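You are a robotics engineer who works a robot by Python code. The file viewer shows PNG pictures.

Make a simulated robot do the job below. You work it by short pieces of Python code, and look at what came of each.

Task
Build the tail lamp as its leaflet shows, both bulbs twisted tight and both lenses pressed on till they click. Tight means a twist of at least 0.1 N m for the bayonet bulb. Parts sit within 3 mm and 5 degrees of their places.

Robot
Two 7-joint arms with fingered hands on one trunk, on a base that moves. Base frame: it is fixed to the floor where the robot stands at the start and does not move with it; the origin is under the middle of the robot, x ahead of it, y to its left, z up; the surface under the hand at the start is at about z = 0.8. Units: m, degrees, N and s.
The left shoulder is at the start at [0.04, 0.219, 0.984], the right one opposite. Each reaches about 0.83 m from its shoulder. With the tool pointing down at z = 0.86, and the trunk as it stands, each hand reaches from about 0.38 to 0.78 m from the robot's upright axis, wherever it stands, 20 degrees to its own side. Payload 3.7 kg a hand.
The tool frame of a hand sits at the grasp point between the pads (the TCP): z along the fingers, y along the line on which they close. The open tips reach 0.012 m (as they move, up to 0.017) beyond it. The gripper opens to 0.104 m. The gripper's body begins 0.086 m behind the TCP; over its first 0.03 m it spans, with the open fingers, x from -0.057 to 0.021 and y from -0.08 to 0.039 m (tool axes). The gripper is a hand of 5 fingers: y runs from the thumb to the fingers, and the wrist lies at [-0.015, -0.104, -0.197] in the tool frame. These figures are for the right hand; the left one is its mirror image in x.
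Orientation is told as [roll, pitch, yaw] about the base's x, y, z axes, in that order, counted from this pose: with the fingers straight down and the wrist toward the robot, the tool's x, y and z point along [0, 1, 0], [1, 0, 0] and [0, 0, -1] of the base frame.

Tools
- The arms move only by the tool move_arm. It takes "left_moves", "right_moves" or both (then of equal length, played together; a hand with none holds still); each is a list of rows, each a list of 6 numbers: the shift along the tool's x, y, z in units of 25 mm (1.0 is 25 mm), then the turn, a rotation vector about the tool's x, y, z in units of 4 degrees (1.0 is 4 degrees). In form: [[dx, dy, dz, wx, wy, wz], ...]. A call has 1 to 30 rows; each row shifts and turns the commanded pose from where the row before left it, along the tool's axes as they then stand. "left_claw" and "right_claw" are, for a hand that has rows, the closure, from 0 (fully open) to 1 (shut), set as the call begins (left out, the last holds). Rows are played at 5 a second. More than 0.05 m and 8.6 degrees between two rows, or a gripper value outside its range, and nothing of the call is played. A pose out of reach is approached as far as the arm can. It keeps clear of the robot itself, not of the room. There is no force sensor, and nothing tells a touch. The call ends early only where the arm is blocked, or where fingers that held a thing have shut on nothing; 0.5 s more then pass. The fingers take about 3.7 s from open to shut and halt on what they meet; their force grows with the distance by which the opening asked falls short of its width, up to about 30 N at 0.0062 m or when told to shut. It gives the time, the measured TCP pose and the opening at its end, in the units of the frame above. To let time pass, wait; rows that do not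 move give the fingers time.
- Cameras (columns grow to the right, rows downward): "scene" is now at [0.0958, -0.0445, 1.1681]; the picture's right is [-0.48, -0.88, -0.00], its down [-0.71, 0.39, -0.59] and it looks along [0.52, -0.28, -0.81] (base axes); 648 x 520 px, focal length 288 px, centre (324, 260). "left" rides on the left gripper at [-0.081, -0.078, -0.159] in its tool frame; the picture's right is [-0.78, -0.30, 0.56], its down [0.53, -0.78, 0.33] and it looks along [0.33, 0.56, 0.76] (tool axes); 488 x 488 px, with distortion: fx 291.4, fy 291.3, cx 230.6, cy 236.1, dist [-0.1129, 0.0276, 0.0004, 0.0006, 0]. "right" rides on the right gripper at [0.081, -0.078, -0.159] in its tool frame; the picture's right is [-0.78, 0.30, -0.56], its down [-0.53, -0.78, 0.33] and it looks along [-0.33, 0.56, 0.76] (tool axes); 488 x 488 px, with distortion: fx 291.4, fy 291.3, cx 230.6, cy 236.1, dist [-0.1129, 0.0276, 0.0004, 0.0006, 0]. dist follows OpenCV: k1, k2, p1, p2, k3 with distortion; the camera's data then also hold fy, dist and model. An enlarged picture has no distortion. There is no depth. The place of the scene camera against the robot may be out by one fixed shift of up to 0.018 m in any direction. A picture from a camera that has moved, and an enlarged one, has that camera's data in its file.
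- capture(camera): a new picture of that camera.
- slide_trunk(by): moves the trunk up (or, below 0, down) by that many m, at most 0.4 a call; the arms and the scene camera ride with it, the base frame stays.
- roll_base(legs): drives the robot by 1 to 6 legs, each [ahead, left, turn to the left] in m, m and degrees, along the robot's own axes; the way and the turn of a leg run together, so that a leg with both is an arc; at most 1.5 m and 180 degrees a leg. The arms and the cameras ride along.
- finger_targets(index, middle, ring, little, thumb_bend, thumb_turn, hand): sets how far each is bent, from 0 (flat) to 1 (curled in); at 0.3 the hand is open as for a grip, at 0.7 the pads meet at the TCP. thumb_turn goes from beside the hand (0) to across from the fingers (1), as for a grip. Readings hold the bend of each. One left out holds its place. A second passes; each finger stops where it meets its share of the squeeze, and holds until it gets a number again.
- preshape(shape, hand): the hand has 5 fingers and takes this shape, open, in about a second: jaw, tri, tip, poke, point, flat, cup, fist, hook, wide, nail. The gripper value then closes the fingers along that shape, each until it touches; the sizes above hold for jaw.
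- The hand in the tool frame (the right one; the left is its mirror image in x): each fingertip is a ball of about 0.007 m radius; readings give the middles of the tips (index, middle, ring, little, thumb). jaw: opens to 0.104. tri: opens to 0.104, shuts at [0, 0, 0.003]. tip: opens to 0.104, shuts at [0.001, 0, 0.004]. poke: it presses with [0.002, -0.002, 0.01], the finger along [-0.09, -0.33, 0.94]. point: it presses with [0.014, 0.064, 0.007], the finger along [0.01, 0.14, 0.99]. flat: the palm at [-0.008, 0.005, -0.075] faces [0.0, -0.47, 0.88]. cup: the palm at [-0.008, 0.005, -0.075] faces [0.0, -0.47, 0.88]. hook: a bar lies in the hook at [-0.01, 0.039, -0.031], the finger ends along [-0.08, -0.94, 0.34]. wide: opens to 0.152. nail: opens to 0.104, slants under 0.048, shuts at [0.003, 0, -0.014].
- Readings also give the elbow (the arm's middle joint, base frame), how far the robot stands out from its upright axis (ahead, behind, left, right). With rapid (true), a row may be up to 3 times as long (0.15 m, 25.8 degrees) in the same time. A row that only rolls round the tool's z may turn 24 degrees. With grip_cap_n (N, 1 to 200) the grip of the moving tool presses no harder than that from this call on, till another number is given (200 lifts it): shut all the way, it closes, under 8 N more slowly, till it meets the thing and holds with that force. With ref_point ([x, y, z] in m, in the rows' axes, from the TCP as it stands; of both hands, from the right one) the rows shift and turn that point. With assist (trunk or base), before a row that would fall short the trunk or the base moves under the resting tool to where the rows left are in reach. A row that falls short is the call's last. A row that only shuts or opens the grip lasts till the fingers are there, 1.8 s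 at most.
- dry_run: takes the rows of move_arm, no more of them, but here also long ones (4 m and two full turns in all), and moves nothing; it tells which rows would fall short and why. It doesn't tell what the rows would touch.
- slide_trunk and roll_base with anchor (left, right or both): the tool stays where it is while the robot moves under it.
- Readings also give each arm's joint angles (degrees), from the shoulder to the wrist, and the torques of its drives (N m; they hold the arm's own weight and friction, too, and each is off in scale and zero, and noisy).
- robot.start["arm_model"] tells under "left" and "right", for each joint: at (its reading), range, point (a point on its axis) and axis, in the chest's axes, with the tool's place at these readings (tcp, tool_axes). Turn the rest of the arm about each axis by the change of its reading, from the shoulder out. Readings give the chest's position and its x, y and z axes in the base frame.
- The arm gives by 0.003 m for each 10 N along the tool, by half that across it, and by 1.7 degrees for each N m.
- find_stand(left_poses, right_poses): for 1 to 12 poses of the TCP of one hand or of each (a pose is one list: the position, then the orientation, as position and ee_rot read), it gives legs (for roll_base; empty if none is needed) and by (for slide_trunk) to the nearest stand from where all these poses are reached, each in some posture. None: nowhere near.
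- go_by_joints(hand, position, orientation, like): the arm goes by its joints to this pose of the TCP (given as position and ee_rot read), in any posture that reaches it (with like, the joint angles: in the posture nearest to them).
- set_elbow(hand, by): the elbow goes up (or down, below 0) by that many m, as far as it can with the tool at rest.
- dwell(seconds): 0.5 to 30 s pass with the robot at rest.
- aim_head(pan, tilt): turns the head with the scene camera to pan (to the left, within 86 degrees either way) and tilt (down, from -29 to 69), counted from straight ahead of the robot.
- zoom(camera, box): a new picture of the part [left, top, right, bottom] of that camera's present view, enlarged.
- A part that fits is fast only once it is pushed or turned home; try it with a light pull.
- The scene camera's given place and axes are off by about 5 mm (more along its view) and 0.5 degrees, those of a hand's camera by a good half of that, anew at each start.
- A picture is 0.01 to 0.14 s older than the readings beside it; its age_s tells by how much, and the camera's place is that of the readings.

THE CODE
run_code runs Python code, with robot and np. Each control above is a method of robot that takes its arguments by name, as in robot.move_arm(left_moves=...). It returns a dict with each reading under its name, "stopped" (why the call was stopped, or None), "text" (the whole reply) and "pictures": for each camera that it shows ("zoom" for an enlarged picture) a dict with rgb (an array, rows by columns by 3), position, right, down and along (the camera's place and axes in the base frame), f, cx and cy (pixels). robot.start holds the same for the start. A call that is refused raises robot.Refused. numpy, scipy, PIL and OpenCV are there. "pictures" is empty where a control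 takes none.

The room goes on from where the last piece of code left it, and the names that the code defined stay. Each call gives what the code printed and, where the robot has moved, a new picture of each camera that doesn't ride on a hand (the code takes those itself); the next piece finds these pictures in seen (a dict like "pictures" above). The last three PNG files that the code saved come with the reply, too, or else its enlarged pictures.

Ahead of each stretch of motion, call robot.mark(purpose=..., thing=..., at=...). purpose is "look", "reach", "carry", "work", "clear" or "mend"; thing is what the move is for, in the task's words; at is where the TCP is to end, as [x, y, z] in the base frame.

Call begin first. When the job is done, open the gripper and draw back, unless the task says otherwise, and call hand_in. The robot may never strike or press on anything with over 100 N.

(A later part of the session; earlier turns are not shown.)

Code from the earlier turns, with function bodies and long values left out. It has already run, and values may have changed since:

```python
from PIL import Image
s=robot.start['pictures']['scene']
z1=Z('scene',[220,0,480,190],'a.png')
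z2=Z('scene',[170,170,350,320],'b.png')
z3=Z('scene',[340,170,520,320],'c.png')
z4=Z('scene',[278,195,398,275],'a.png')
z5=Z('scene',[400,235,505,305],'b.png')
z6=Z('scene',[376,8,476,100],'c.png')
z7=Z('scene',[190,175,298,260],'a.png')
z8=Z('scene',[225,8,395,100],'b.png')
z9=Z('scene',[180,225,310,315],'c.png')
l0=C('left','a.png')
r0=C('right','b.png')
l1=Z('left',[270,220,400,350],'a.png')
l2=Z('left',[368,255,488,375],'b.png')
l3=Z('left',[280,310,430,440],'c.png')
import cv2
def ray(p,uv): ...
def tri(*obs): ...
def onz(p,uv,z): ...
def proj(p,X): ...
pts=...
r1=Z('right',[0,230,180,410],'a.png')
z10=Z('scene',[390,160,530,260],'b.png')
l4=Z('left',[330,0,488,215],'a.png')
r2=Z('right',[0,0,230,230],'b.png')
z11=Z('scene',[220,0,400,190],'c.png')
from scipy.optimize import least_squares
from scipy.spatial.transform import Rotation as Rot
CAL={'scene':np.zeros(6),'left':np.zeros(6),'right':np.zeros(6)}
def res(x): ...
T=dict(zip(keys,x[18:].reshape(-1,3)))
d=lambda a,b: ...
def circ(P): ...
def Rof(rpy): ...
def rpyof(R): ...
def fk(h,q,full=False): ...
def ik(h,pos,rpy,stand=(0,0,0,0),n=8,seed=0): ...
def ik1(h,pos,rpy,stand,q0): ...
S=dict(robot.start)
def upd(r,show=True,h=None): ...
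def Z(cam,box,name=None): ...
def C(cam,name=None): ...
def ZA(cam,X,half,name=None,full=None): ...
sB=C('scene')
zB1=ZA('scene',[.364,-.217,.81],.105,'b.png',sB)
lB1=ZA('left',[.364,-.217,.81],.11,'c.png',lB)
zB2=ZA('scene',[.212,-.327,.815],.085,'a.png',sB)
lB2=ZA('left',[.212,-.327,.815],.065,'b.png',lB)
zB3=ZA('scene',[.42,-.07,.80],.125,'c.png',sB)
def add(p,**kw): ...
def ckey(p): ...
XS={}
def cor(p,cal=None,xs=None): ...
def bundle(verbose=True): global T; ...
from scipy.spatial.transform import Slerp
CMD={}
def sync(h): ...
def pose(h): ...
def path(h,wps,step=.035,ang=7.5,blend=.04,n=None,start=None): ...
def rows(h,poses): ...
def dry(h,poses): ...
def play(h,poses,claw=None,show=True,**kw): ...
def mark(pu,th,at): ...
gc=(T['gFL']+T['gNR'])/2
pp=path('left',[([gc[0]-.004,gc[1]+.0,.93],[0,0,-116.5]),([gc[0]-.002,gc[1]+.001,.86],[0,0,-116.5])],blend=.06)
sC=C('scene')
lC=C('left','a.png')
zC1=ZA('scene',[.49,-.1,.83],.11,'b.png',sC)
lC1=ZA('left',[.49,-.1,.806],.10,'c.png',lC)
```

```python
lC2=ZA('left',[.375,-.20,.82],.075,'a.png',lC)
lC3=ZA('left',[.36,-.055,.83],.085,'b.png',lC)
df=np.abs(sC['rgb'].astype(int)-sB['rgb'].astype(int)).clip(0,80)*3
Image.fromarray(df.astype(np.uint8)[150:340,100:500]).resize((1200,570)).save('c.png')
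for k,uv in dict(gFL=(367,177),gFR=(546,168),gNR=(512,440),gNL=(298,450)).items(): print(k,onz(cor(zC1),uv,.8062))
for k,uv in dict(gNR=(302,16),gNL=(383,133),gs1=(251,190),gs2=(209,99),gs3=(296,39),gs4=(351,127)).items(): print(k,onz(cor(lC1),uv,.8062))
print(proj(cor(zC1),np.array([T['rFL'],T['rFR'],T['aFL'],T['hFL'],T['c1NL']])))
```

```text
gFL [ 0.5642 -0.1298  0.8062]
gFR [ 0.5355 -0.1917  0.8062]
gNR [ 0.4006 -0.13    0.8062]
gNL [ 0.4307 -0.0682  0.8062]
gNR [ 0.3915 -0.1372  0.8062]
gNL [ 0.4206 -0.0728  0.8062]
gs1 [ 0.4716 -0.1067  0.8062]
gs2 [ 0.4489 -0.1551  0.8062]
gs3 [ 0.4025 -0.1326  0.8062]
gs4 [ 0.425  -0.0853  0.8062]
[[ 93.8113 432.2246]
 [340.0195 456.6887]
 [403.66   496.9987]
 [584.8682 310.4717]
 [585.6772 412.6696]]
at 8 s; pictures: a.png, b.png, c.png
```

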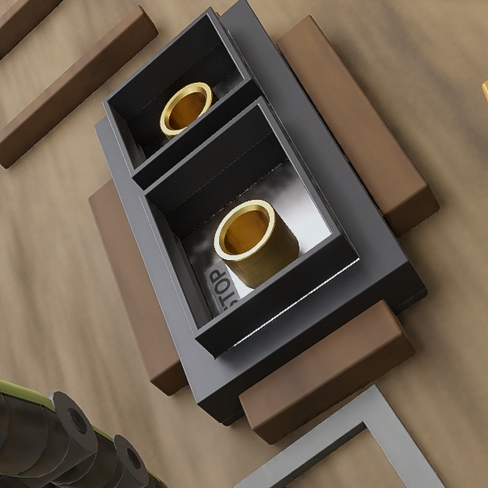

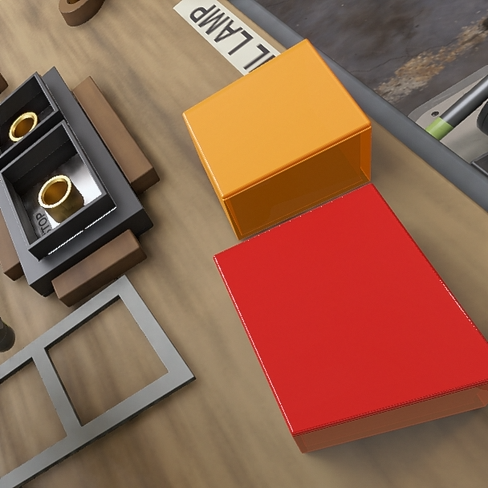

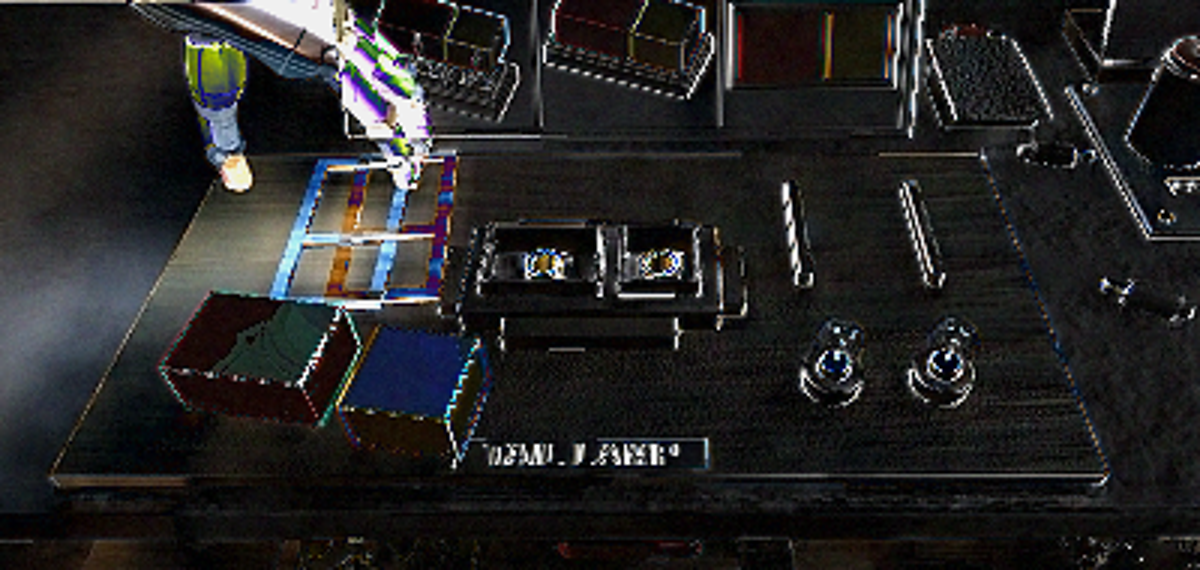

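```python
add(lC2,c1NL=(338,232),c1FL=(194,336),c1FR=(142,192),c1NR=(262,96),c2NL=(250,78),c2FL=(132,174),c2FR=(103,100),c2NR=(210,7),hFL=(195,402),hNL=(409,261),hFR=(95,125),s1=(245,230),s2=(186,108),g2NR=(374,384))
add(lC3,aFL=(222,198),aFR=(182,111),aNR=(306,39),aNL=(372,122),rFR=(214,256),rNR=(371,184),rFL=(294,435))
add(zC1,rFL=(93,431),rFR=(339,456),aFL=(403,497),hFL=(585,310),c1NL=(586,412),hNL=(551,466),c1FL=(607,304),g2NR=(512,440),g2NL=(298,450),g2s1=(351,331),g2s2=(504,323),g2s3=(490,423),g2s4=(327,432),g2b3=(507,306),g2b4=(355,314))
add(lC1,g2NR=(302,16),g2NL=(383,133),g2s1=(251,190),g2s2=(209,99),g2s3=(296,39),g2s4=(351,127),g2b3=(195,109),g2b4=(236,200))
add(lC,bFL=(219,461))
bundle()
p_,R_=pose('left');tips=p_+np.array(S['left_fingertips'])@R_.T
print(proj(cor(zC1),tips),proj(cor(lC1),tips))
```

```text
cost 135.67725447051498 287 max 4.278032646837602
scene [ 1.5349 -1.4581 -2.0051] [ 0.1719  0.0675 -0.2649] sd [1.9093 2.8607 3.5767]
left [ 0.1087  0.9184 -5.2889] [ 0.0296  0.1632 -0.0166] sd [1.2889 1.059  1.7416]
right [-3.8312 -1.0137  0.6416] [-0.1918  0.0091 -0.1483] sd [1.8991 1.4851 1.9288]
[-0.1837 -1.8292  5.8713] [-0.995   0.0821 -0.1992]
gFL [ 0.5654 -0.1039  0.8131] [0.9 0.8 2.2]
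gFR [ 0.5347 -0.1643  0.8131] [0.8 0.7 2.2]
gNR [ 0.404  -0.0991  0.8131] [0.7 0.7 2.2]
gb1 [ 0.5541 -0.1077  0.8131] [0.8 0.8 2.2]
gb2 [ 0.5309 -0.1534  0.8131] [0.8 0.7 2.2]
gb3 [ 0.4671 -0.1216  0.8131] [0.7 0.7 2.2]
gb4 [ 0.4905 -0.0754  0.8131] [0.8 0.7 2.2]
gs1 [ 0.4827 -0.0715  0.8131] [0.8 0.7 2.2]
gs2 [ 0.4593 -0.1175  0.8131] [0.7 0.7 2.2]
gs3 [ 0.4151 -0.0956  0.8131] [0.7 0.7 2.2]
gs4 [ 0.4385 -0.0492  0.8131] [0.8 0.8 2.2]
hFL [ 0.4261 -0.1701  0.8274] [0.6 0.6 2.2]
hNL [ 0.3637 -0.1347  0.8271] [0.7 0.7 2.2]
c1FL [ 0.411  -0.1742  0.8395] [0.6 0.6 2.2]
c1FR [ 0.3761 -0.2349  0.8393] [0.6 0.6 2.2]
c1NR [ 0.3334 -0.2102  0.8392] [0.6 0.6 2.2]
c1NL [ 0.3678 -0.1497  0.8395] [0.7 0.6 2.2]
c2FL [ 0.3712 -0.2439  0.8394] [0.6 0.6 2.2]
c2NL [ 0.3281 -0.219   0.8393] [0.6 0.6 2.2]
s1 [ 0.3722 -0.1922  0.83  ] [0.6 0.6 2.2]
rFL [ 0.4276 -0.0188  0.844 ] [0.8 0.8 2.2]
rFR [ 0.3813 -0.0793  0.844 ] [0.7 0.7 2.2]
rNR [ 0.337  -0.0448  0.8438] [0.8 0.8 2.2]
rNL [0.3835 0.0149 0.8439] [0.9 0.8 2.2]
aFL [ 0.3566 -0.0907  0.8439] [0.7 0.7 2.2]
aFR [ 0.322  -0.1342  0.8442] [0.7 0.7 2.2]
aNR [ 0.2799 -0.1009  0.8439] [0.8 0.8 2.2]
aNL [ 0.3143 -0.0571  0.844 ] [0.8 0.8 2.2]
bFL [ 0.6078 -0.0498  0.8091] [1.1 0.9 2.3]
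bFR [ 0.3409 -0.518   0.8091] [1.  1.1 2.3]
c2FR [ 0.3475 -0.2853  0.8392] [0.7 0.6 2.2]
c2NR [ 0.3047 -0.2606  0.8392] [0.7 0.7 2.2]
s2 [ 0.3381 -0.2521  0.8302] [0.7 0.6 2.2]
hFR [ 0.3516 -0.3002  0.8273] [0.7 0.6 2.2]
hNR [ 0.2893 -0.2642  0.8275] [0.7 0.7 2.2]
u1cap [ 0.2257 -0.2975  0.8284] [0.8 0.8 2.2]
u1fil [ 0.2257 -0.2976  0.844 ] [0.8 0.8 2.2]
u2cap [ 0.1961 -0.3496  0.8284] [0.8 0.8 2.2]
u2fil [ 0.196  -0.3497  0.8441] [0.8 0.8 2.2]
g2NR [ 0.3948 -0.1305  0.8131] [0.7 0.7 2.2]
g2NL [ 0.4236 -0.069   0.8131] [0.8 0.8 2.2]
g2s1 [ 0.4724 -0.1004  0.8131] [0.7 0.7 2.2]
g2s2 [ 0.4503 -0.1474  0.8131] [0.7 0.7 2.2]
g2s3 [ 0.4055 -0.1266  0.813 ] [0.7 0.7 2.2]
g2s4 [ 0.4275 -0.0798  0.8132] [0.7 0.7 2.2]
g2b3 [ 0.4583 -0.1513  0.8131] [0.7 0.7 2.2]
g2b4 [ 0.4801 -0.104   0.8131] [0.7 0.7 2.2]
[[446.6859 212.1127]
 [453.362  179.3713]
 [460.1947 142.5669]
 [457.6851  73.7848]
 [137.0566 206.4821]] [[153.9355  91.7815]
 [122.7905 113.9918]
 [ 90.3906 127.4546]
 [ 35.6688 135.6467]
 [223.6159 345.4016]]
at 8 s; pictures: none, as the robot has not moved
```

```python
def draw(p,items,name=None,sc=1):
    im=cv2.resize(np.ascontiguousarray(p['rgb']),None,fx=sc,fy=sc,interpolation=cv2.INTER_CUBIC)
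    for P,col in items:
        P=((np.array(P)+.5)*sc-.5)
        cv2.polylines(im,[np.round(P*16).astype(np.int32)],True,col,1,cv2.LINE_AA,4)
    if name: Image.fromarray(im).save(name)
    return im
def ball(q,c,r):
    d=c-q['position'];D=np.linalg.norm(d);d/=D;a=np.cross(d,[0.3,0.2,1]);a/=np.linalg.norm(a);b=np.cross(d,a);t=np.linspace(0,2*np.pi,40)[:,None]
    return proj(q,c+r*(np.cos(t)*a+np.sin(t)*b))
zC2=ZA('scene',p_+[0,0,.01],.075,None,sC);lC4=ZA('left',tips[1],.04,None,lC);lC5=ZA('left',tips[4],.03,None,lC)
for p,nm in ((zC2,'a.png'),(lC4,'b.png'),(lC5,'c.png')):
    draw(p,[(ball(cor(p),t,.007),(255,0,0)) for t in tips]+[(ball(p,t,.007),(0,255,255)) for t in tips],nm,1.5)
```

```text
at 8 s; pictures: a.png, b.png, c.png
```

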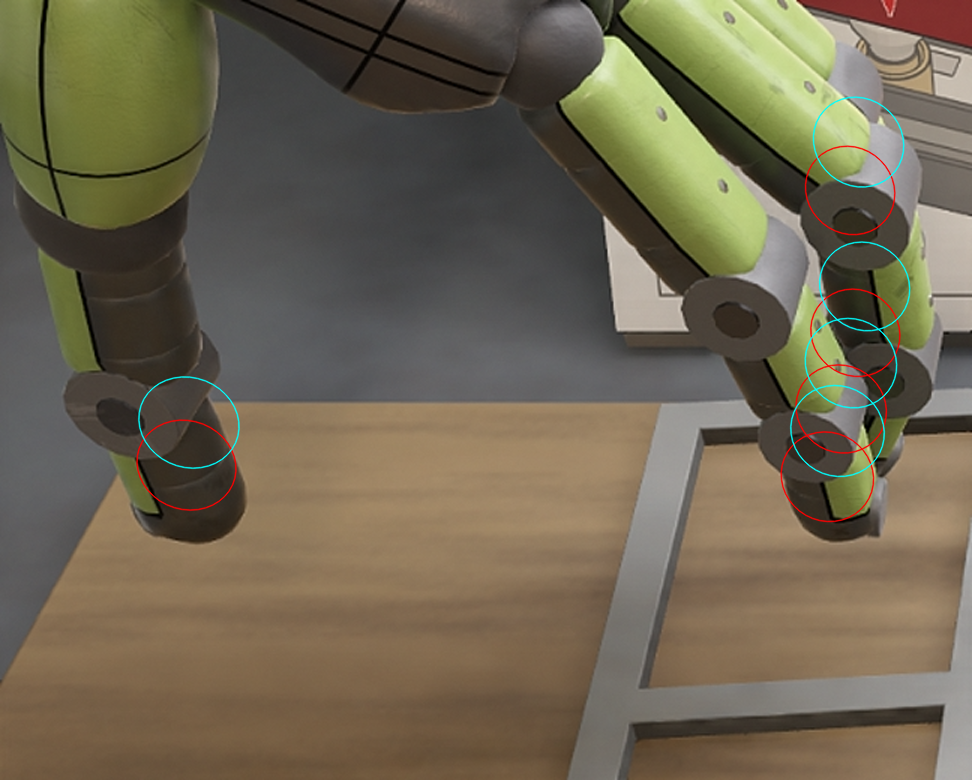

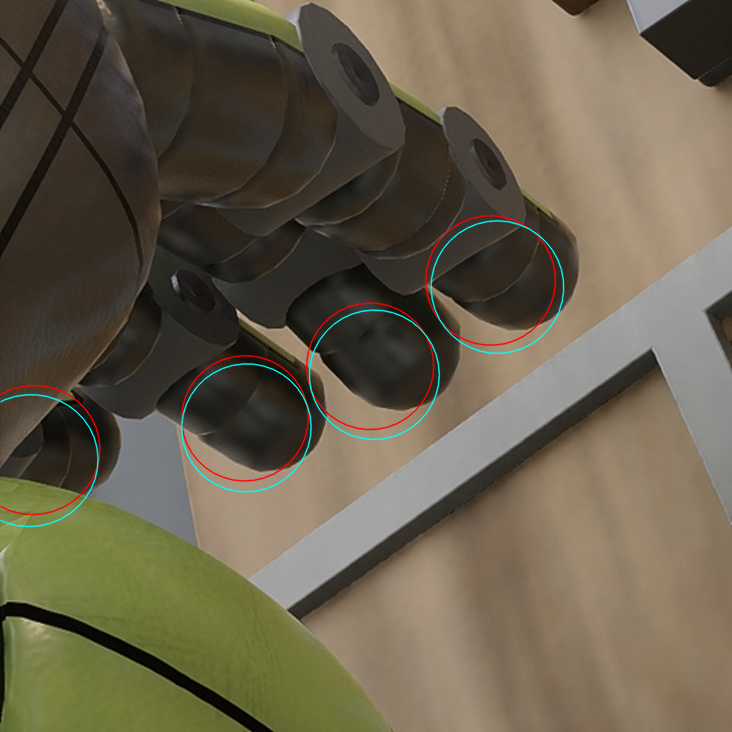

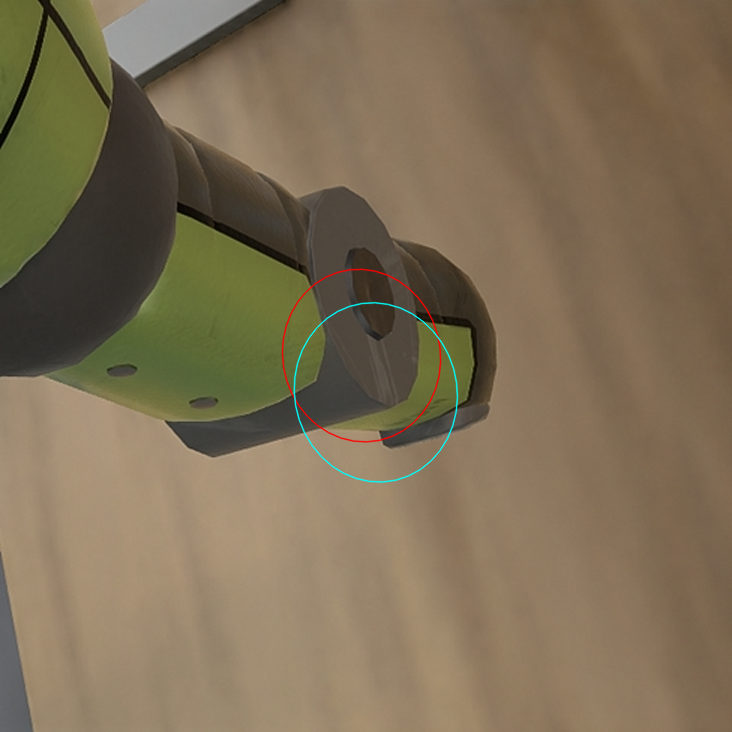

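```python
for a,(pp_,b) in [((196,493),(lC5,(413,335))),((836,496),(lC4,(521,268)))]:
    X,e=tri((cor(zC2),np.array(a)/1.5),(cor(pp_),np.array(b)/1.5));print(X,e,R_.T@(X-p_))
def rigid2(A,B):
    A=np.array(A)[:,:2];B=np.array(B)[:,:2];a=A-A.mean(0);b=B-B.mean(0)
    th=np.arctan2((a[:,0]*b[:,1]-a[:,1]*b[:,0]).sum(),(a*b).sum());R=np.array([[np.cos(th),-np.sin(th)],[np.sin(th),np.cos(th)]])
    return R,B.mean(0)-R@A.mean(0),np.degrees(th)
nm=['NR','s1','s2','s3','s4','b3','b4']
Rg,tg,th=rigid2([T['g'+k] for k in nm],[T['g2'+k] for k in nm]);print(th)
gc=Rg@((T['gFL']+T['gNR'])/2)[:2]+tg
print(gc,d('gNR','gFR'),d('gs4','gb1'),d('g2NL','g2NR'),d('g2s4','g2s3'),d('c1NL','c1FL'),d('c2FR','c1FL'),d('c2NR','c1NL'),d('hFR','hFL'))
gy=np.radians(-25.0);ga=np.array([np.cos(gy),np.sin(gy)]);gb=np.array([ga[1],-ga[0]])
for nm_,(a,b) in dict(jFL=((540,347),(254,431)),jNL=((513,449),(403,332))).items():
    X,e=tri((cor(zC1),a),(cor(lC2),b));print(nm_,X,e,(X[:2]-gc)@ga,(X[:2]-gc)@gb)
print('hFL',(T['hFL'][:2]-gc)@ga,(T['hFL'][:2]-gc)@gb)
```

```text
[ 0.5083 -0.0522  0.854 ] [np.float64(0.6), np.float64(0.6)] [-0.0028 -0.0501  0.007 ]
[ 0.4579 -0.1403  0.8539] [np.float64(0.3), np.float64(0.3)] [-0.0084  0.0513  0.0069]
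1.8222181704675766
[ 0.4753 -0.1305] (np.float64(146.0), np.float64(-26.5)) (np.float64(129.6), np.float64(-26.85)) (np.float64(67.9), np.float64(-115.1)) (np.float64(51.7), np.float64(-115.12)) (np.float64(49.6), np.float64(-29.5)) (np.float64(128.0), np.float64(60.25)) (np.float64(127.6), np.float64(60.34)) (np.float64(149.9), np.float64(60.2))
jFL [ 0.4241 -0.1519  0.8201] [np.float64(0.3), np.float64(0.3)] -0.03735899321566322 0.041091481878844906
jNL [ 0.3811 -0.1273  0.8218] [np.float64(0.7), np.float64(0.7)] -0.08671186228629993 0.036917599442599765
hFL -0.027836770443631375 0.05672826055722249
at 8 s; pictures: none, as the robot has not moved
```

```python
sync('left')
g0=np.r_[gc+0.0*ga,.8250]
pp=path('left',[(g0+[0,0,.022],[0,0,-115]),(g0,[0,0,-115])],step=.012,blend=.015)
mark('reach','gasket',g0)
r=play('left',pp,claw=.25)
sD=C('scene');lD=C('left','a.png');p_,R_=pose('left')
zD1=ZA('scene',p_,.08,'b.png',sD)
lD1=ZA('left',p_+[0,0,-.01],.075,'c.png',lD)
```

```text
stopped None t 9.7
left [0.475, -0.1304, 0.8243] [-0.1, -0.1, -114.8] gap 0.0774 q [77.3, 37.8, -59.1, 72.2, 102.8, -86.0, -52.1] tau [14.7, 1.79, 5.77, 0.08, 0.41, 0.74, -0.12]
 meas-cmd mm [-0.3  0.1 -0.7] deg [-0.05  0.13  0.2 ] bend [0.4, 0.4, 0.4, 0.41, 0.4, 0.99] 
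 tips [[-0.0058, 0.0458, 0.0042], [0.0109, 0.0458, 0.0043], [0.0273, 0.0472, -0.0002], [0.042, 0.0462, -0.0143], [0.0006, -0.0469, 0.0034]] chest [-0.0858, -0.0111, 0.9826]
at 10 s; pictures: scene, a.png, b.png, c.png
```

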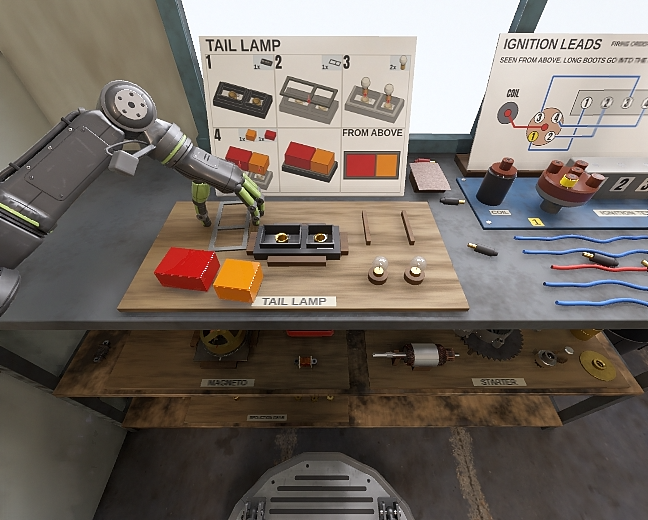

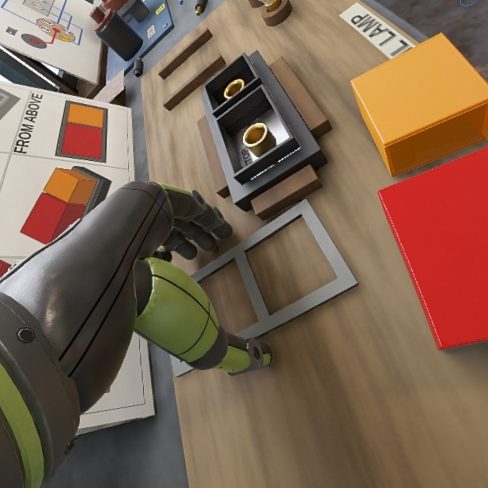

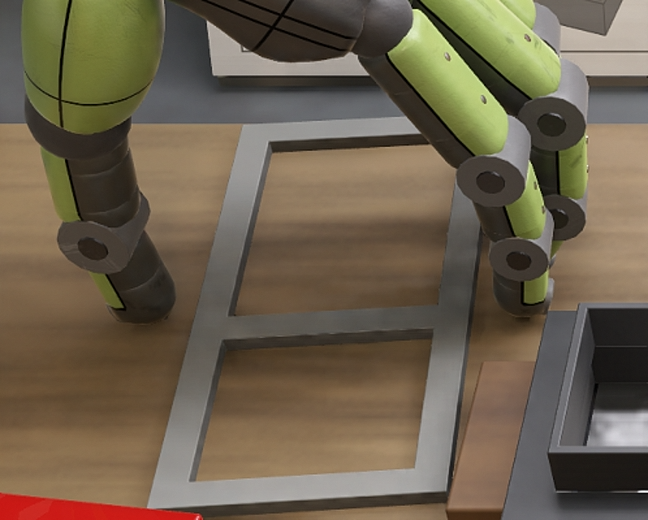

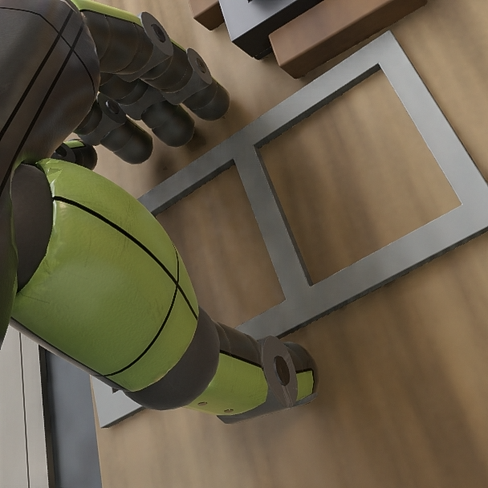

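```python
add(lD1,g2NR=(388,31),g2s1=(309,286),g2s2=(254,143),g2s3=(379,62),g2s4=(462,204),g2b3=(232,157),g2b4=(286,299),hFL=(231,40))
add(zD1,g2NR=(447,490),g2NL=(147,507),g2s1=(221,339),g2s2=(434,328),g2s3=(415,468),g2s4=(189,481),g2b3=(437,303),g2b4=(227,315),c1NL=(548,447),c1FL=(578,303),hFL=(547,311))
bundle(False)
for k in ['g2NR','g2NL','g2s1','g2s2','hFL','bFL']:print(k,T[k],R_.T@(T[k]-p_))
for a,b in [((143,293),(283,372)),((523,288),(208,98))]:
    X,e=tri((cor(zD1),a),(cor(lD1),b));print(X,e,R_.T@(X-p_))
def wrench(h,q=None,tau=None):
    q=S[h+'_joint angles'] if q is None else q;tau=np.array(S[h+'_joint torques'] if tau is None else tau)
    t,R,P,A=fk(h,q,True);return R.T@np.linalg.solve(A[4:],tau[4:])
print(wrench('left'),wrench('left',[81.3, 40.3, -58.3, 69.7, 106.0, -91.8, -55.4],[15.24, 2.28, 5.45, 0.97, 0.54, 0.57, -0.07]))
r=robot.capture(camera='left');print(r.keys())
```

```text
cost 156.8167291969282 325 max 4.55571464975165
scene [ 1.1663 -1.7105 -1.892 ] [ 0.1654  0.1035 -0.2509] sd [1.8986 2.8644 3.5733]
left [ 0.1901  0.7771 -5.0966] [ 0.0251  0.1833 -0.0098] sd [1.2808 1.0473 1.7226]
right [-4.0196 -1.1698  0.6733] [-0.1967  0.0137 -0.1511] sd [1.9034 1.4809 1.9182]
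[-0.0788 -2.263   5.9906] [-1.1151 -0.0738 -0.2722]
g2NR [ 0.3947 -0.1312  0.8136] [-0.0725  0.0344  0.0108]
g2NL [ 0.4234 -0.0698  0.8138] [-0.0722 -0.0334  0.0106]
g2s1 [ 0.4719 -0.101   0.8138] [-0.0151 -0.0254  0.0105]
g2s2 [ 0.4497 -0.1478  0.8138] [-0.0156  0.0264  0.0106]
hFL [ 0.4257 -0.1705  0.8281] [-0.0279  0.0571 -0.0036]
bFL [ 0.6071 -0.0505  0.8098] [ 0.0864 -0.128   0.0141]
[ 0.4933 -0.0892  0.8183] [np.float64(0.8), np.float64(0.8)] [-0.0007 -0.045   0.0059]
[ 0.4468 -0.1711  0.8195] [np.float64(0.4), np.float64(0.4)] [-0.0085  0.0488  0.0049]
[-0.7855  0.3328 -0.1006] [-0.7666  0.1729 -0.0426]
dict_keys(['stopped', 'text', 'taken', 'pictures'])
at 10 s; pictures: none, as the robot has not moved
```

```python
def rel(h,dp,drpy=(0,0,0),base=None):
    p,R=base or CMD[h];return (p+np.array(dp,float),Rot.from_rotvec(np.radians(drpy)).as_matrix()@R)
g1=rel('left',[0,0,-.0012])
mark('reach','gasket',g1[0])
r=play('left',[g1]*5,claw=.41,grip_cap_n=12)
print(wrench('left'))
sE=C('scene');lE=C('left');p_,R_=pose('left')
zE1=ZA('scene',p_,.08,'b.png',sE)
lE1=ZA('left',p_+[0,0,-.01],.075,'c.png',lE)
```

```text
stopped None t 11.1
left [0.4747, -0.1308, 0.8248] [-0.1, -0.1, -114.8] gap 0.0574 q [77.3, 37.8, -59.1, 72.3, 102.8, -86.0, -52.0] tau [14.24, 1.39, 4.8, 0.42, 0.2, 0.3, -0.04]
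 meas-cmd mm [-0.6 -0.3  1. ] deg [-0.05  0.13  0.2 ] bend [0.49, 0.47, 0.52, 0.52, 0.48, 1.0] 
 tips [[-0.0052, 0.0347, 0.0043], [0.0109, 0.0364, 0.0043], [0.0268, 0.0318, 0.0], [0.0419, 0.0329, -0.0116], [0.0, -0.037, 0.0037]] chest [-0.0862, -0.011, 0.9826]
[-0.3449  0.1129 -0.035 ]
at 11 s; pictures: scene, b.png, c.png
```

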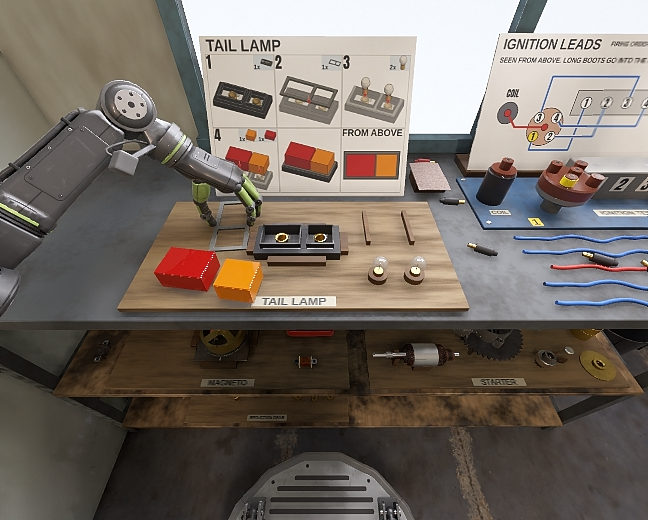

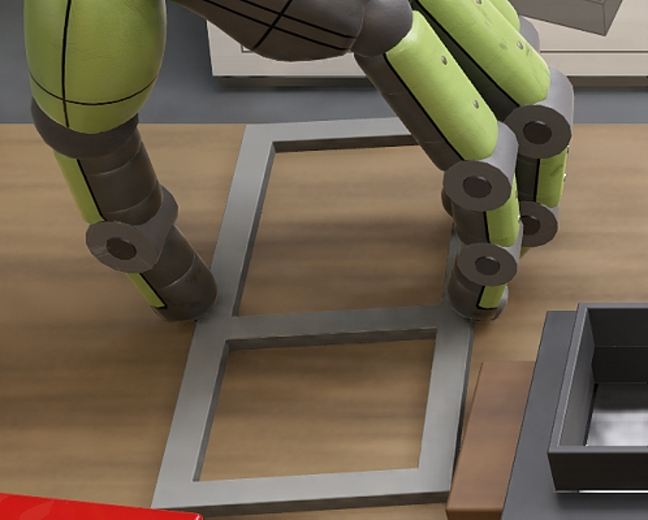

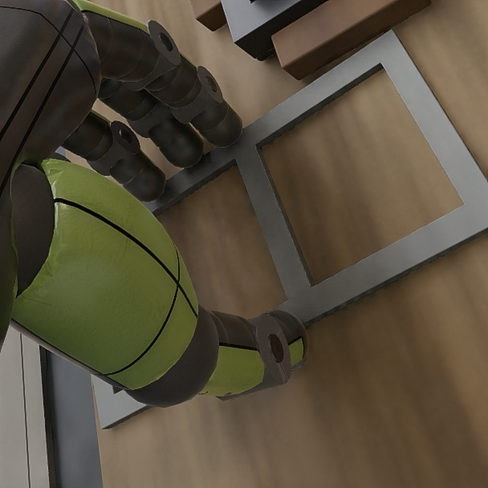

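```python
mark('mend','gasket',g1[0]+[0,0,-.004])
r=play('left',[g1,g1,g1,rel('left',[0,0,-.0015]),rel('left',[0,0,-.003]),rel('left',[0,0,-.004])],claw=.27)
print(wrench('left'))
sE=C('scene');lE=C('left');p_,R_=pose('left')
zE1=ZA('scene',p_,.08,'b.png',sE)
lE1=ZA('left',p_+[0,0,-.01],.075,'c.png',lE)
```

```text
stopped None t 13.4
left [0.474, -0.1309, 0.8231] [0.1, -0.4, -114.9] gap 0.077 q [76.9, 37.9, -58.9, 72.3, 102.8, -85.6, -52.4] tau [12.53, 1.56, 4.06, 0.09, -0.17, 0.39, -0.1]
 meas-cmd mm [-1.3 -0.4  3.3] deg [-0.4   0.08  0.1 ] bend [0.41, 0.41, 0.41, 0.41, 0.4, 0.99] 
 tips [[-0.0057, 0.045, 0.003], [0.0111, 0.0452, 0.0039], [0.0273, 0.0447, -0.0006], [0.0431, 0.0465, -0.0145], [0.0012, -0.0464, 0.0036]] chest [-0.0873, -0.0111, 0.9833]
[-0.109   0.3863 -0.1659]
at 13 s; pictures: scene, b.png, c.png
```

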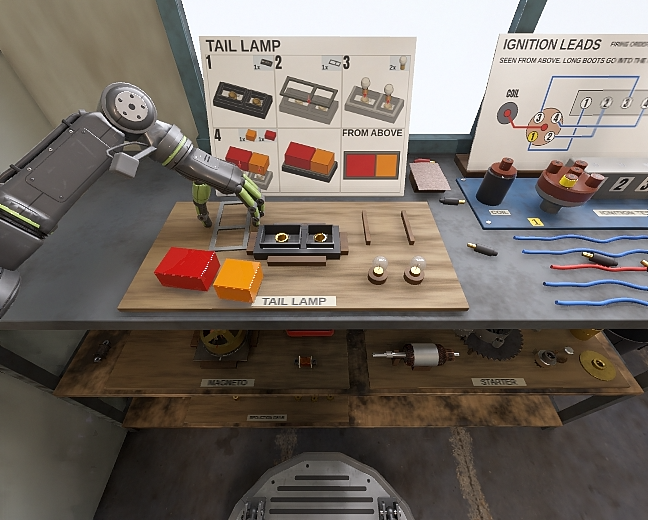

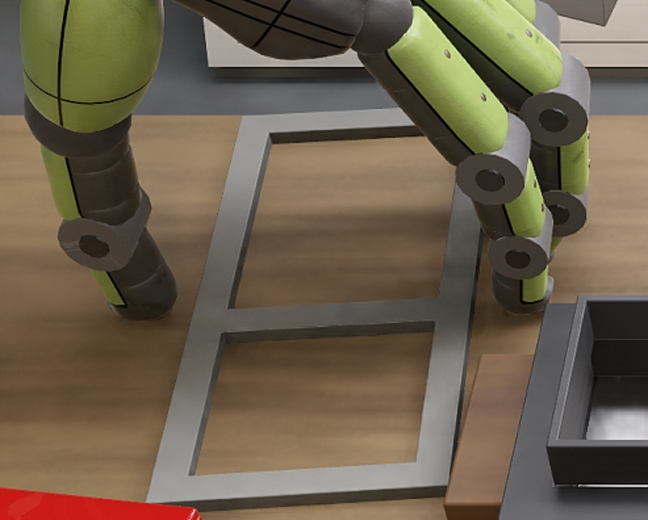

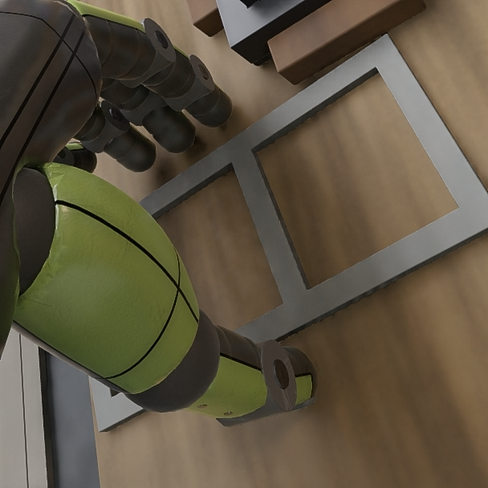

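```python
g2=rel('left',[0.0002,0.0004,.002])
mark('reach','gasket',g2[0])
r=play('left',[g2]*6,claw=.42,grip_cap_n=7)
print(wrench('left'))
sF=C('scene');lF=C('left');p_,R_=pose('left')
zF1=ZA('scene',p_,.08,'b.png',sF)
lF1=ZA('left',p_+[0,0,-.01],.075,'c.png',lF)
```

```text
stopped None t 15.1
left [0.4748, -0.1312, 0.824] [-0.1, -0.3, -114.9] gap 0.0606 q [77.1, 37.8, -59.0, 72.2, 102.7, -85.9, -52.3] tau [13.44, 2.32, 4.49, 0.37, 0.16, 0.25, -0.18]
 meas-cmd mm [-0.7 -1.1  2.2] deg [-0.23  0.22  0.1 ] bend [0.47, 0.46, 0.5, 0.51, 0.47, 1.0] 
 tips [[-0.0062, 0.0367, 0.0037], [0.0111, 0.0388, 0.0042], [0.0268, 0.0332, 0.0], [0.0429, 0.0338, -0.0118], [0.0004, -0.0385, 0.0025]] chest [-0.0869, -0.0113, 0.9833]
[-0.29    0.1817  0.0885]
at 15 s; pictures: scene, b.png, c.png
```

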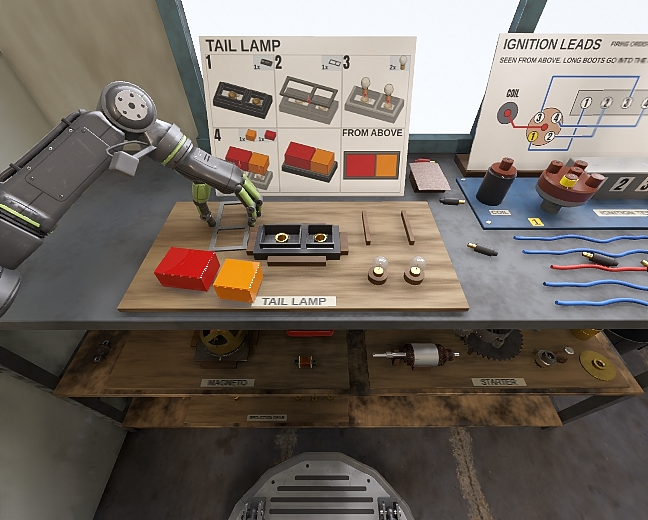

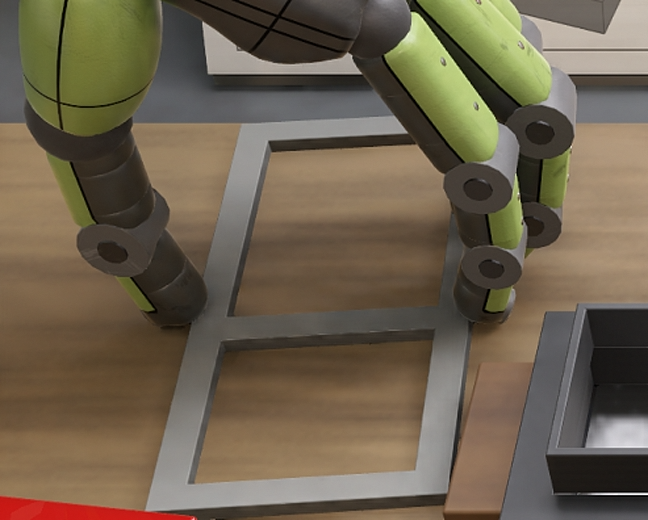

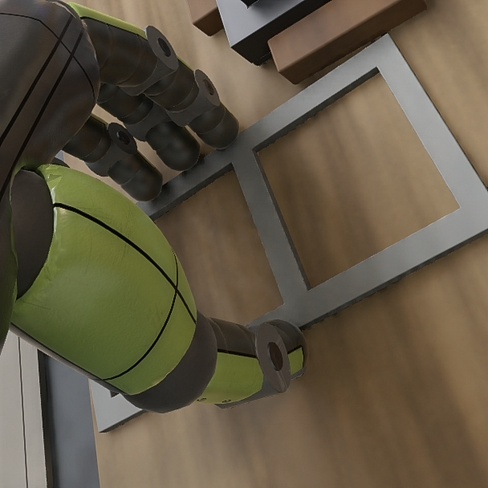

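```python
pp=[rel('left',[0,0,z]) for z in (.002,.005,.009,.014,.018)]
mark('carry','gasket',pp[-1][0])
r=play('left',pp)
print(wrench('left'))
sF=C('scene');lF=C('left');p_,R_=pose('left')
zF1=ZA('scene',p_+[0,0,-.01],.09,'b.png',sF)
lF1=ZA('left',p_+[0,0,-.01],.085,'c.png',lF)
```

```text
stopped None t 16.5
left [0.4755, -0.1299, 0.8406] [-0.1, -0.1, -114.8] gap 0.0597 q [79.6, 37.6, -60.0, 71.4, 104.0, -86.8, -51.7] tau [15.6, 2.53, 6.3, 0.54, 0.42, 0.61, -0.16]
 meas-cmd mm [-0.   0.2  0.8] deg [-0.05  0.13  0.2 ] bend [0.47, 0.47, 0.47, 0.47, 0.47, 1.0] 
 tips [[-0.0062, 0.0367, 0.0037], [0.0109, 0.0375, 0.004], [0.0275, 0.037, -0.0002], [0.043, 0.0408, -0.0116], [0.0004, -0.0385, 0.0025]] chest [-0.0846, -0.0112, 0.9839]
[-0.7152  0.266  -0.0001]
at 17 s; pictures: scene, b.png, c.png
```

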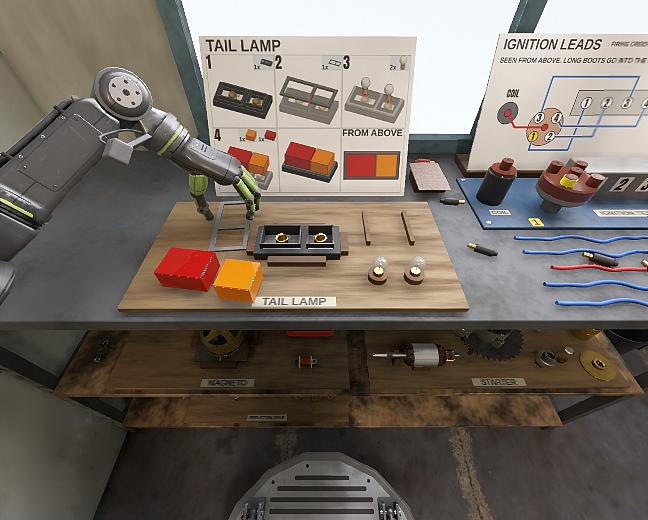

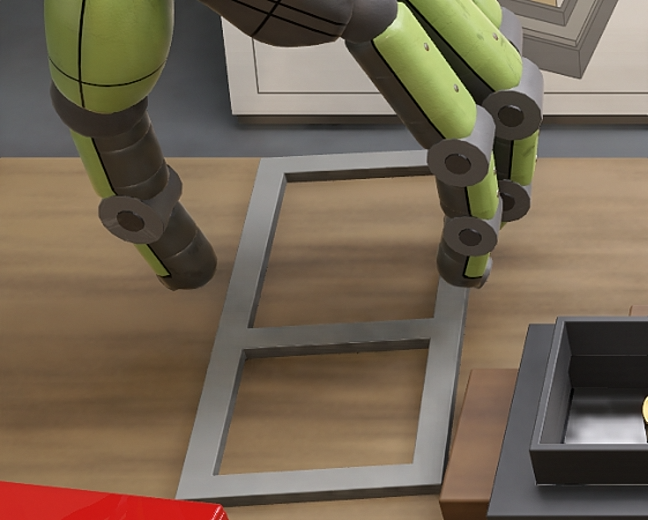

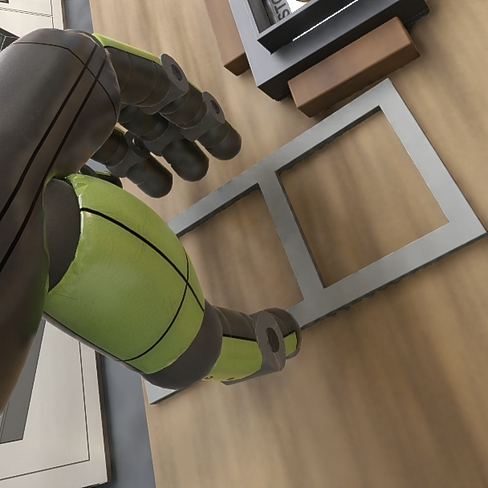

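```python
nm=['NR','s1','s2','s3','s4','b3','b4']
Rg,tg,th=rigid2([T['g'+k] for k in nm],[T['g2'+k] for k in nm])
gc=Rg@((T['gFL']+T['gNR'])/2)[:2]+tg;print(gc)
tgt=np.r_[gc+.008*ga+.030*gb,.830]
mark('mend','gasket',tgt)
r=upd(robot.preshape(shape='nail',hand='left'),True,'left');print(r['left_fingertips'],r['left_bend'])
p0=CMD['left'][0]
pp=path('left',[(np.r_[(p0[:2]+3*tgt[:2])/4,.839],[0,0,-115]),(tgt,[0,0,-115])],n=14,blend=.01)
r=play('left',pp,claw=.81)
print(wrench('left'))
sG=C('scene');lG=C('left','a.png');p_,R_=pose('left')
zG1=ZA('scene',p_+[0,0,.0],.07,'b.png',sG)
lG1=ZA('left',p_+[0,0,-.005],.07,'c.png',lG)
```

```text
[ 0.4748 -0.1309]
stopped None t 17.4
left [0.4756, -0.1298, 0.8404] [-0.1, -0.1, -114.8] gap 0.0985 q [79.5, 37.7, -60.0, 71.4, 104.0, -86.8, -51.7] tau [15.29, 2.7, 5.57, 0.76, 0.42, 0.59, -0.09]
[[0.0001, 0.058, 0.0023], [0.009, -0.0045, -0.0417], [0.0254, -0.0075, -0.05], [0.0376, -0.0088, -0.057], [-0.0001, -0.0578, 0.0017]] [0.31, 0.9, 0.92, 0.93, 0.33, 0.98]
stopped None t 20.5
left [0.4685, -0.1626, 0.8304] [-0.2, -0.1, -114.8] gap 0.0205 q [79.3, 33.2, -60.7, 69.1, 102.0, -85.0, -50.5] tau [16.31, 1.3, 5.92, 0.57, 0.32, 0.78, 0.07]
 meas-cmd mm [-0.9 -1.1  0.4] deg [-0.01  0.22  0.2 ] bend [0.72, 0.93, 0.95, 0.96, 0.5, 1.0] 
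 tips [[-0.0031, 0.0175, -0.0138], [0.0082, -0.0036, -0.0474], [0.0253, -0.0068, -0.0555], [0.0361, -0.0087, -0.0618], [-0.0017, -0.0181, -0.0153]] chest [-0.0846, -0.0114, 0.9839]
[-0.7393  0.2785 -0.2975]
at 21 s; pictures: scene, a.png, b.png, c.png
```

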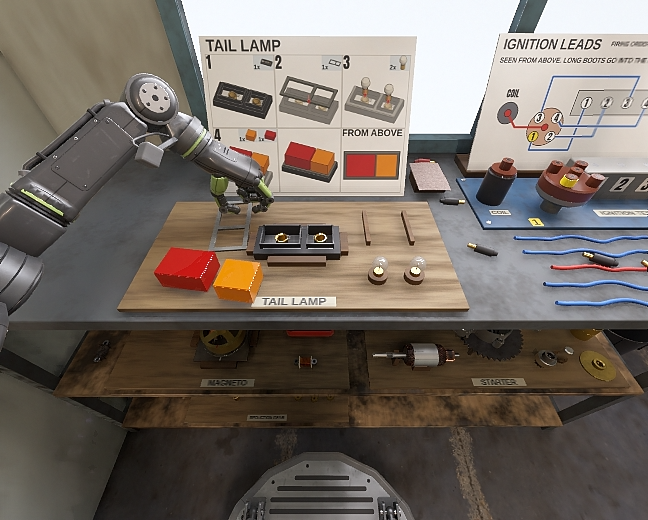

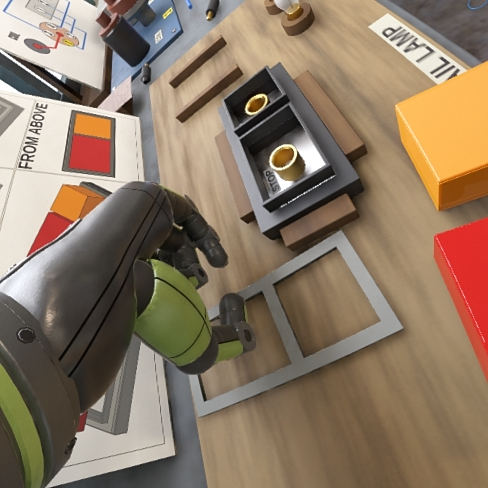

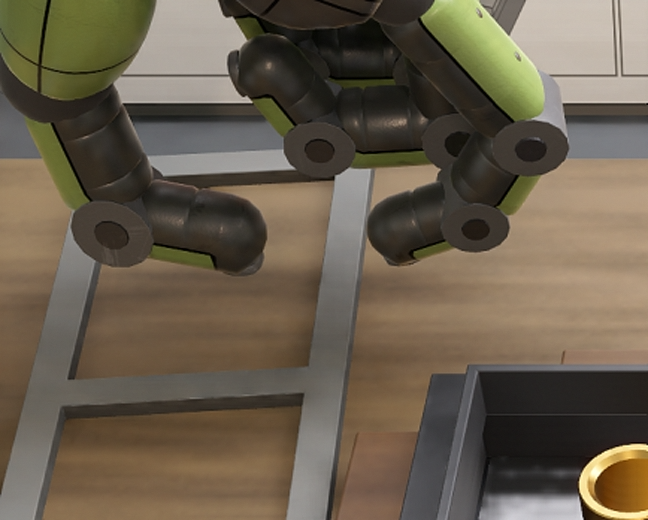

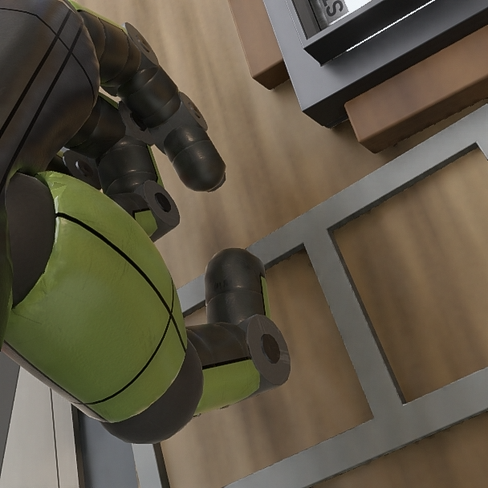

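```python
for n_,a,b in [('thumb',(229,232),(235,277)),('index',(401,230),(202,166)),('thumb kn',(111,234),(269,347)),('idx kn',(475,228),(197,112)),('b3',(308,367),(303,243)),('s2',(302,393),(326,229)),('b4',(68,379),(375,418)),('s1',(61,406),(403,405))]:
    X,e=tri((cor(zG1),a),(cor(lG1),b));print(n_,X,e,R_.T@(X-p_))
print(T['g2b3'],T['g2b4'],R_.T@(onz(cor(lG1),(303,243),.8137)-p_),R_.T@(onz(cor(lG1),(375,418),.8137)-p_))
```

```text
thumb [ 0.4735 -0.1459  0.8424] [np.float64(0.3), np.float64(0.3)] [-0.0025 -0.0172 -0.012 ]
index [ 0.4577 -0.1783  0.8413] [np.float64(0.5), np.float64(0.5)] [-0.0033  0.0188 -0.0108]
thumb kn [ 0.4775 -0.1232  0.848 ] [np.float64(0.5), np.float64(0.5)] [-0.0084 -0.0395 -0.0177]
idx kn [ 0.4462 -0.1907  0.8441] [np.float64(0.1), np.float64(0.1)] [-0.0085  0.0349 -0.0136]
b3 [ 0.4597 -0.1523  0.8123] [np.float64(0.3), np.float64(0.3)] [-0.0122 -0.0057  0.0181]
s2 [ 0.4517 -0.1483  0.8128] [np.float64(0.5), np.float64(0.5)] [-0.0211 -0.006   0.0176]
b4 [ 0.4815 -0.1053  0.8123] [np.float64(0.0), np.float64(0.0)] [-0.0122 -0.0575  0.0181]
s1 [ 0.4737 -0.1017  0.8122] [np.float64(0.1), np.float64(0.1)] [-0.0208 -0.0576  0.0181]
[ 0.4581 -0.1517  0.8138] [ 0.4797 -0.1046  0.8138] [-0.0125 -0.0061  0.0167] [-0.0128 -0.0577  0.0166]
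at 21 s; pictures: none, as the robot has not moved
```

```python
p0,Rc=CMD['left']
t1=p0+Rc@np.array([0,-.0025,0]);t1[2]=.8045
pp=path('left',[(t1+[0,0,.012],Rc),(t1,Rc)],step=.008,blend=.006)
mark('mend','gasket',t1)
r=play('left',pp)
print(wrench('left'))
sG=C('scene');lG=C('left');p_,R_=pose('left')
zG2=ZA('scene',p_+[0,0,.01],.07,'b.png',sG)
lG2=ZA('left',p_+[0,0,.005],.06,'c.png',lG)
```

```text
stopped None t 22.0
left [0.4702, -0.1591, 0.8037] [-0.1, -0.1, -114.8] gap 0.0205 q [76.5, 33.8, -60.8, 69.6, 101.0, -83.1, -52.2] tau [15.33, 0.9, 5.35, 0.7, 0.32, 0.64, -0.1]
 meas-cmd mm [-0.3  0.1 -0.8] deg [-0.05  0.13  0.2 ] bend [0.72, 0.93, 0.95, 0.96, 0.5, 1.0] 
 tips [[-0.0027, 0.0168, -0.0146], [0.0082, -0.0036, -0.0474], [0.0253, -0.0068, -0.0555], [0.0361, -0.0087, -0.0618], [-0.0017, -0.0181, -0.0153]] chest [-0.0847, -0.0112, 0.984]
[-0.6565  0.3004 -0.1011]
at 22 s; pictures: scene, b.png, c.png
```

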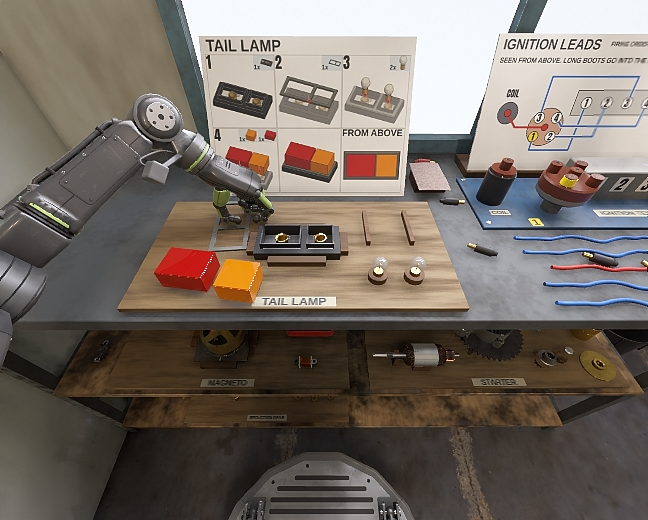

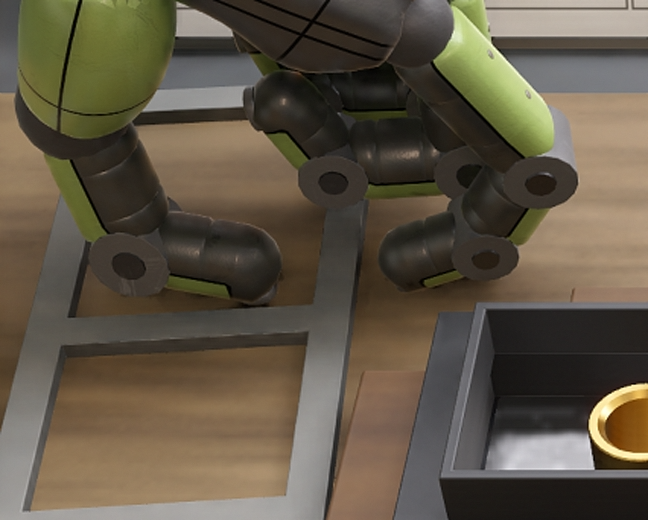

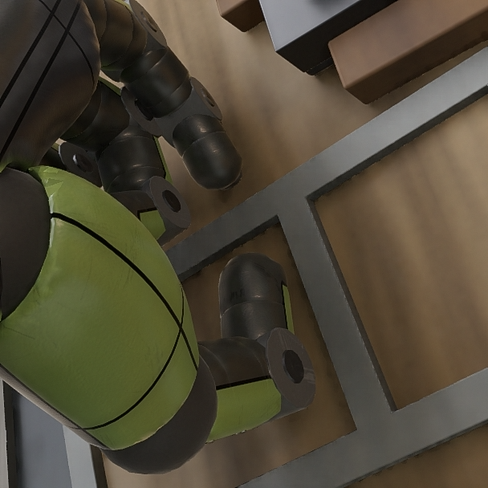

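```python
t2=rel('left',[0,0,-.0022])
mark('mend','gasket',t2[0])
r=play('left',[t2]);w=wrench('left');print(w)
if w[0]>-.58 or pose('left')[0][2]-t2[0][2]>.001:
    r=play('left',[t2]*2,claw=1,grip_cap_n=5);print(wrench('left'))
sG=C('scene');lG=C('left');p_,R_=pose('left')
zG2=ZA('scene',p_+[0,0,.01],.07,'b.png',sG)
lG2=ZA('left',p_+[0,0,.005],.06,'c.png',lG)
```

```text
stopped None t 22.5
left [0.4701, -0.1595, 0.8034] [-0.2, -0.2, -114.8] gap 0.0205 q [76.4, 33.7, -60.7, 69.5, 101.1, -83.0, -52.3] tau [14.33, 1.3, 4.6, 0.3, 0.1, 0.53, -0.14]
 meas-cmd mm [-0.4 -0.3  1.1] deg [-0.1   0.27  0.2 ] bend [0.72, 0.93, 0.95, 0.96, 0.5, 1.0] 
 tips [[-0.0027, 0.0168, -0.0146], [0.0082, -0.0036, -0.0474], [0.0253, -0.0068, -0.0555], [0.0361, -0.0087, -0.0618], [-0.0017, -0.0181, -0.0153]] chest [-0.0849, -0.0112, 0.984]
[-0.4175  0.3616 -0.0972]
stopped None t 24.4
left [0.4703, -0.1594, 0.8036] [-0.1, -0.2, -114.8] gap 0.0042 q [76.4, 33.8, -60.7, 69.5, 101.1, -83.0, -52.3] tau [13.7, 1.4, 4.32, 0.43, 0.12, 0.06, -0.07]
 meas-cmd mm [-0.2 -0.2  1.3] deg [-0.14  0.17  0.2 ] bend [0.76, 0.98, 0.99, 1.0, 0.5, 1.0] 
 tips [[-0.0045, 0.0059, -0.0142], [0.0096, -0.0044, -0.0542], [0.0256, -0.0067, -0.0619], [0.0363, -0.0086, -0.0676], [-0.0031, -0.0131, -0.015]] chest [-0.0849, -0.0113, 0.984]
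[-0.1392  0.0168  0.075 ]
at 24 s; pictures: scene, b.png, c.png
```

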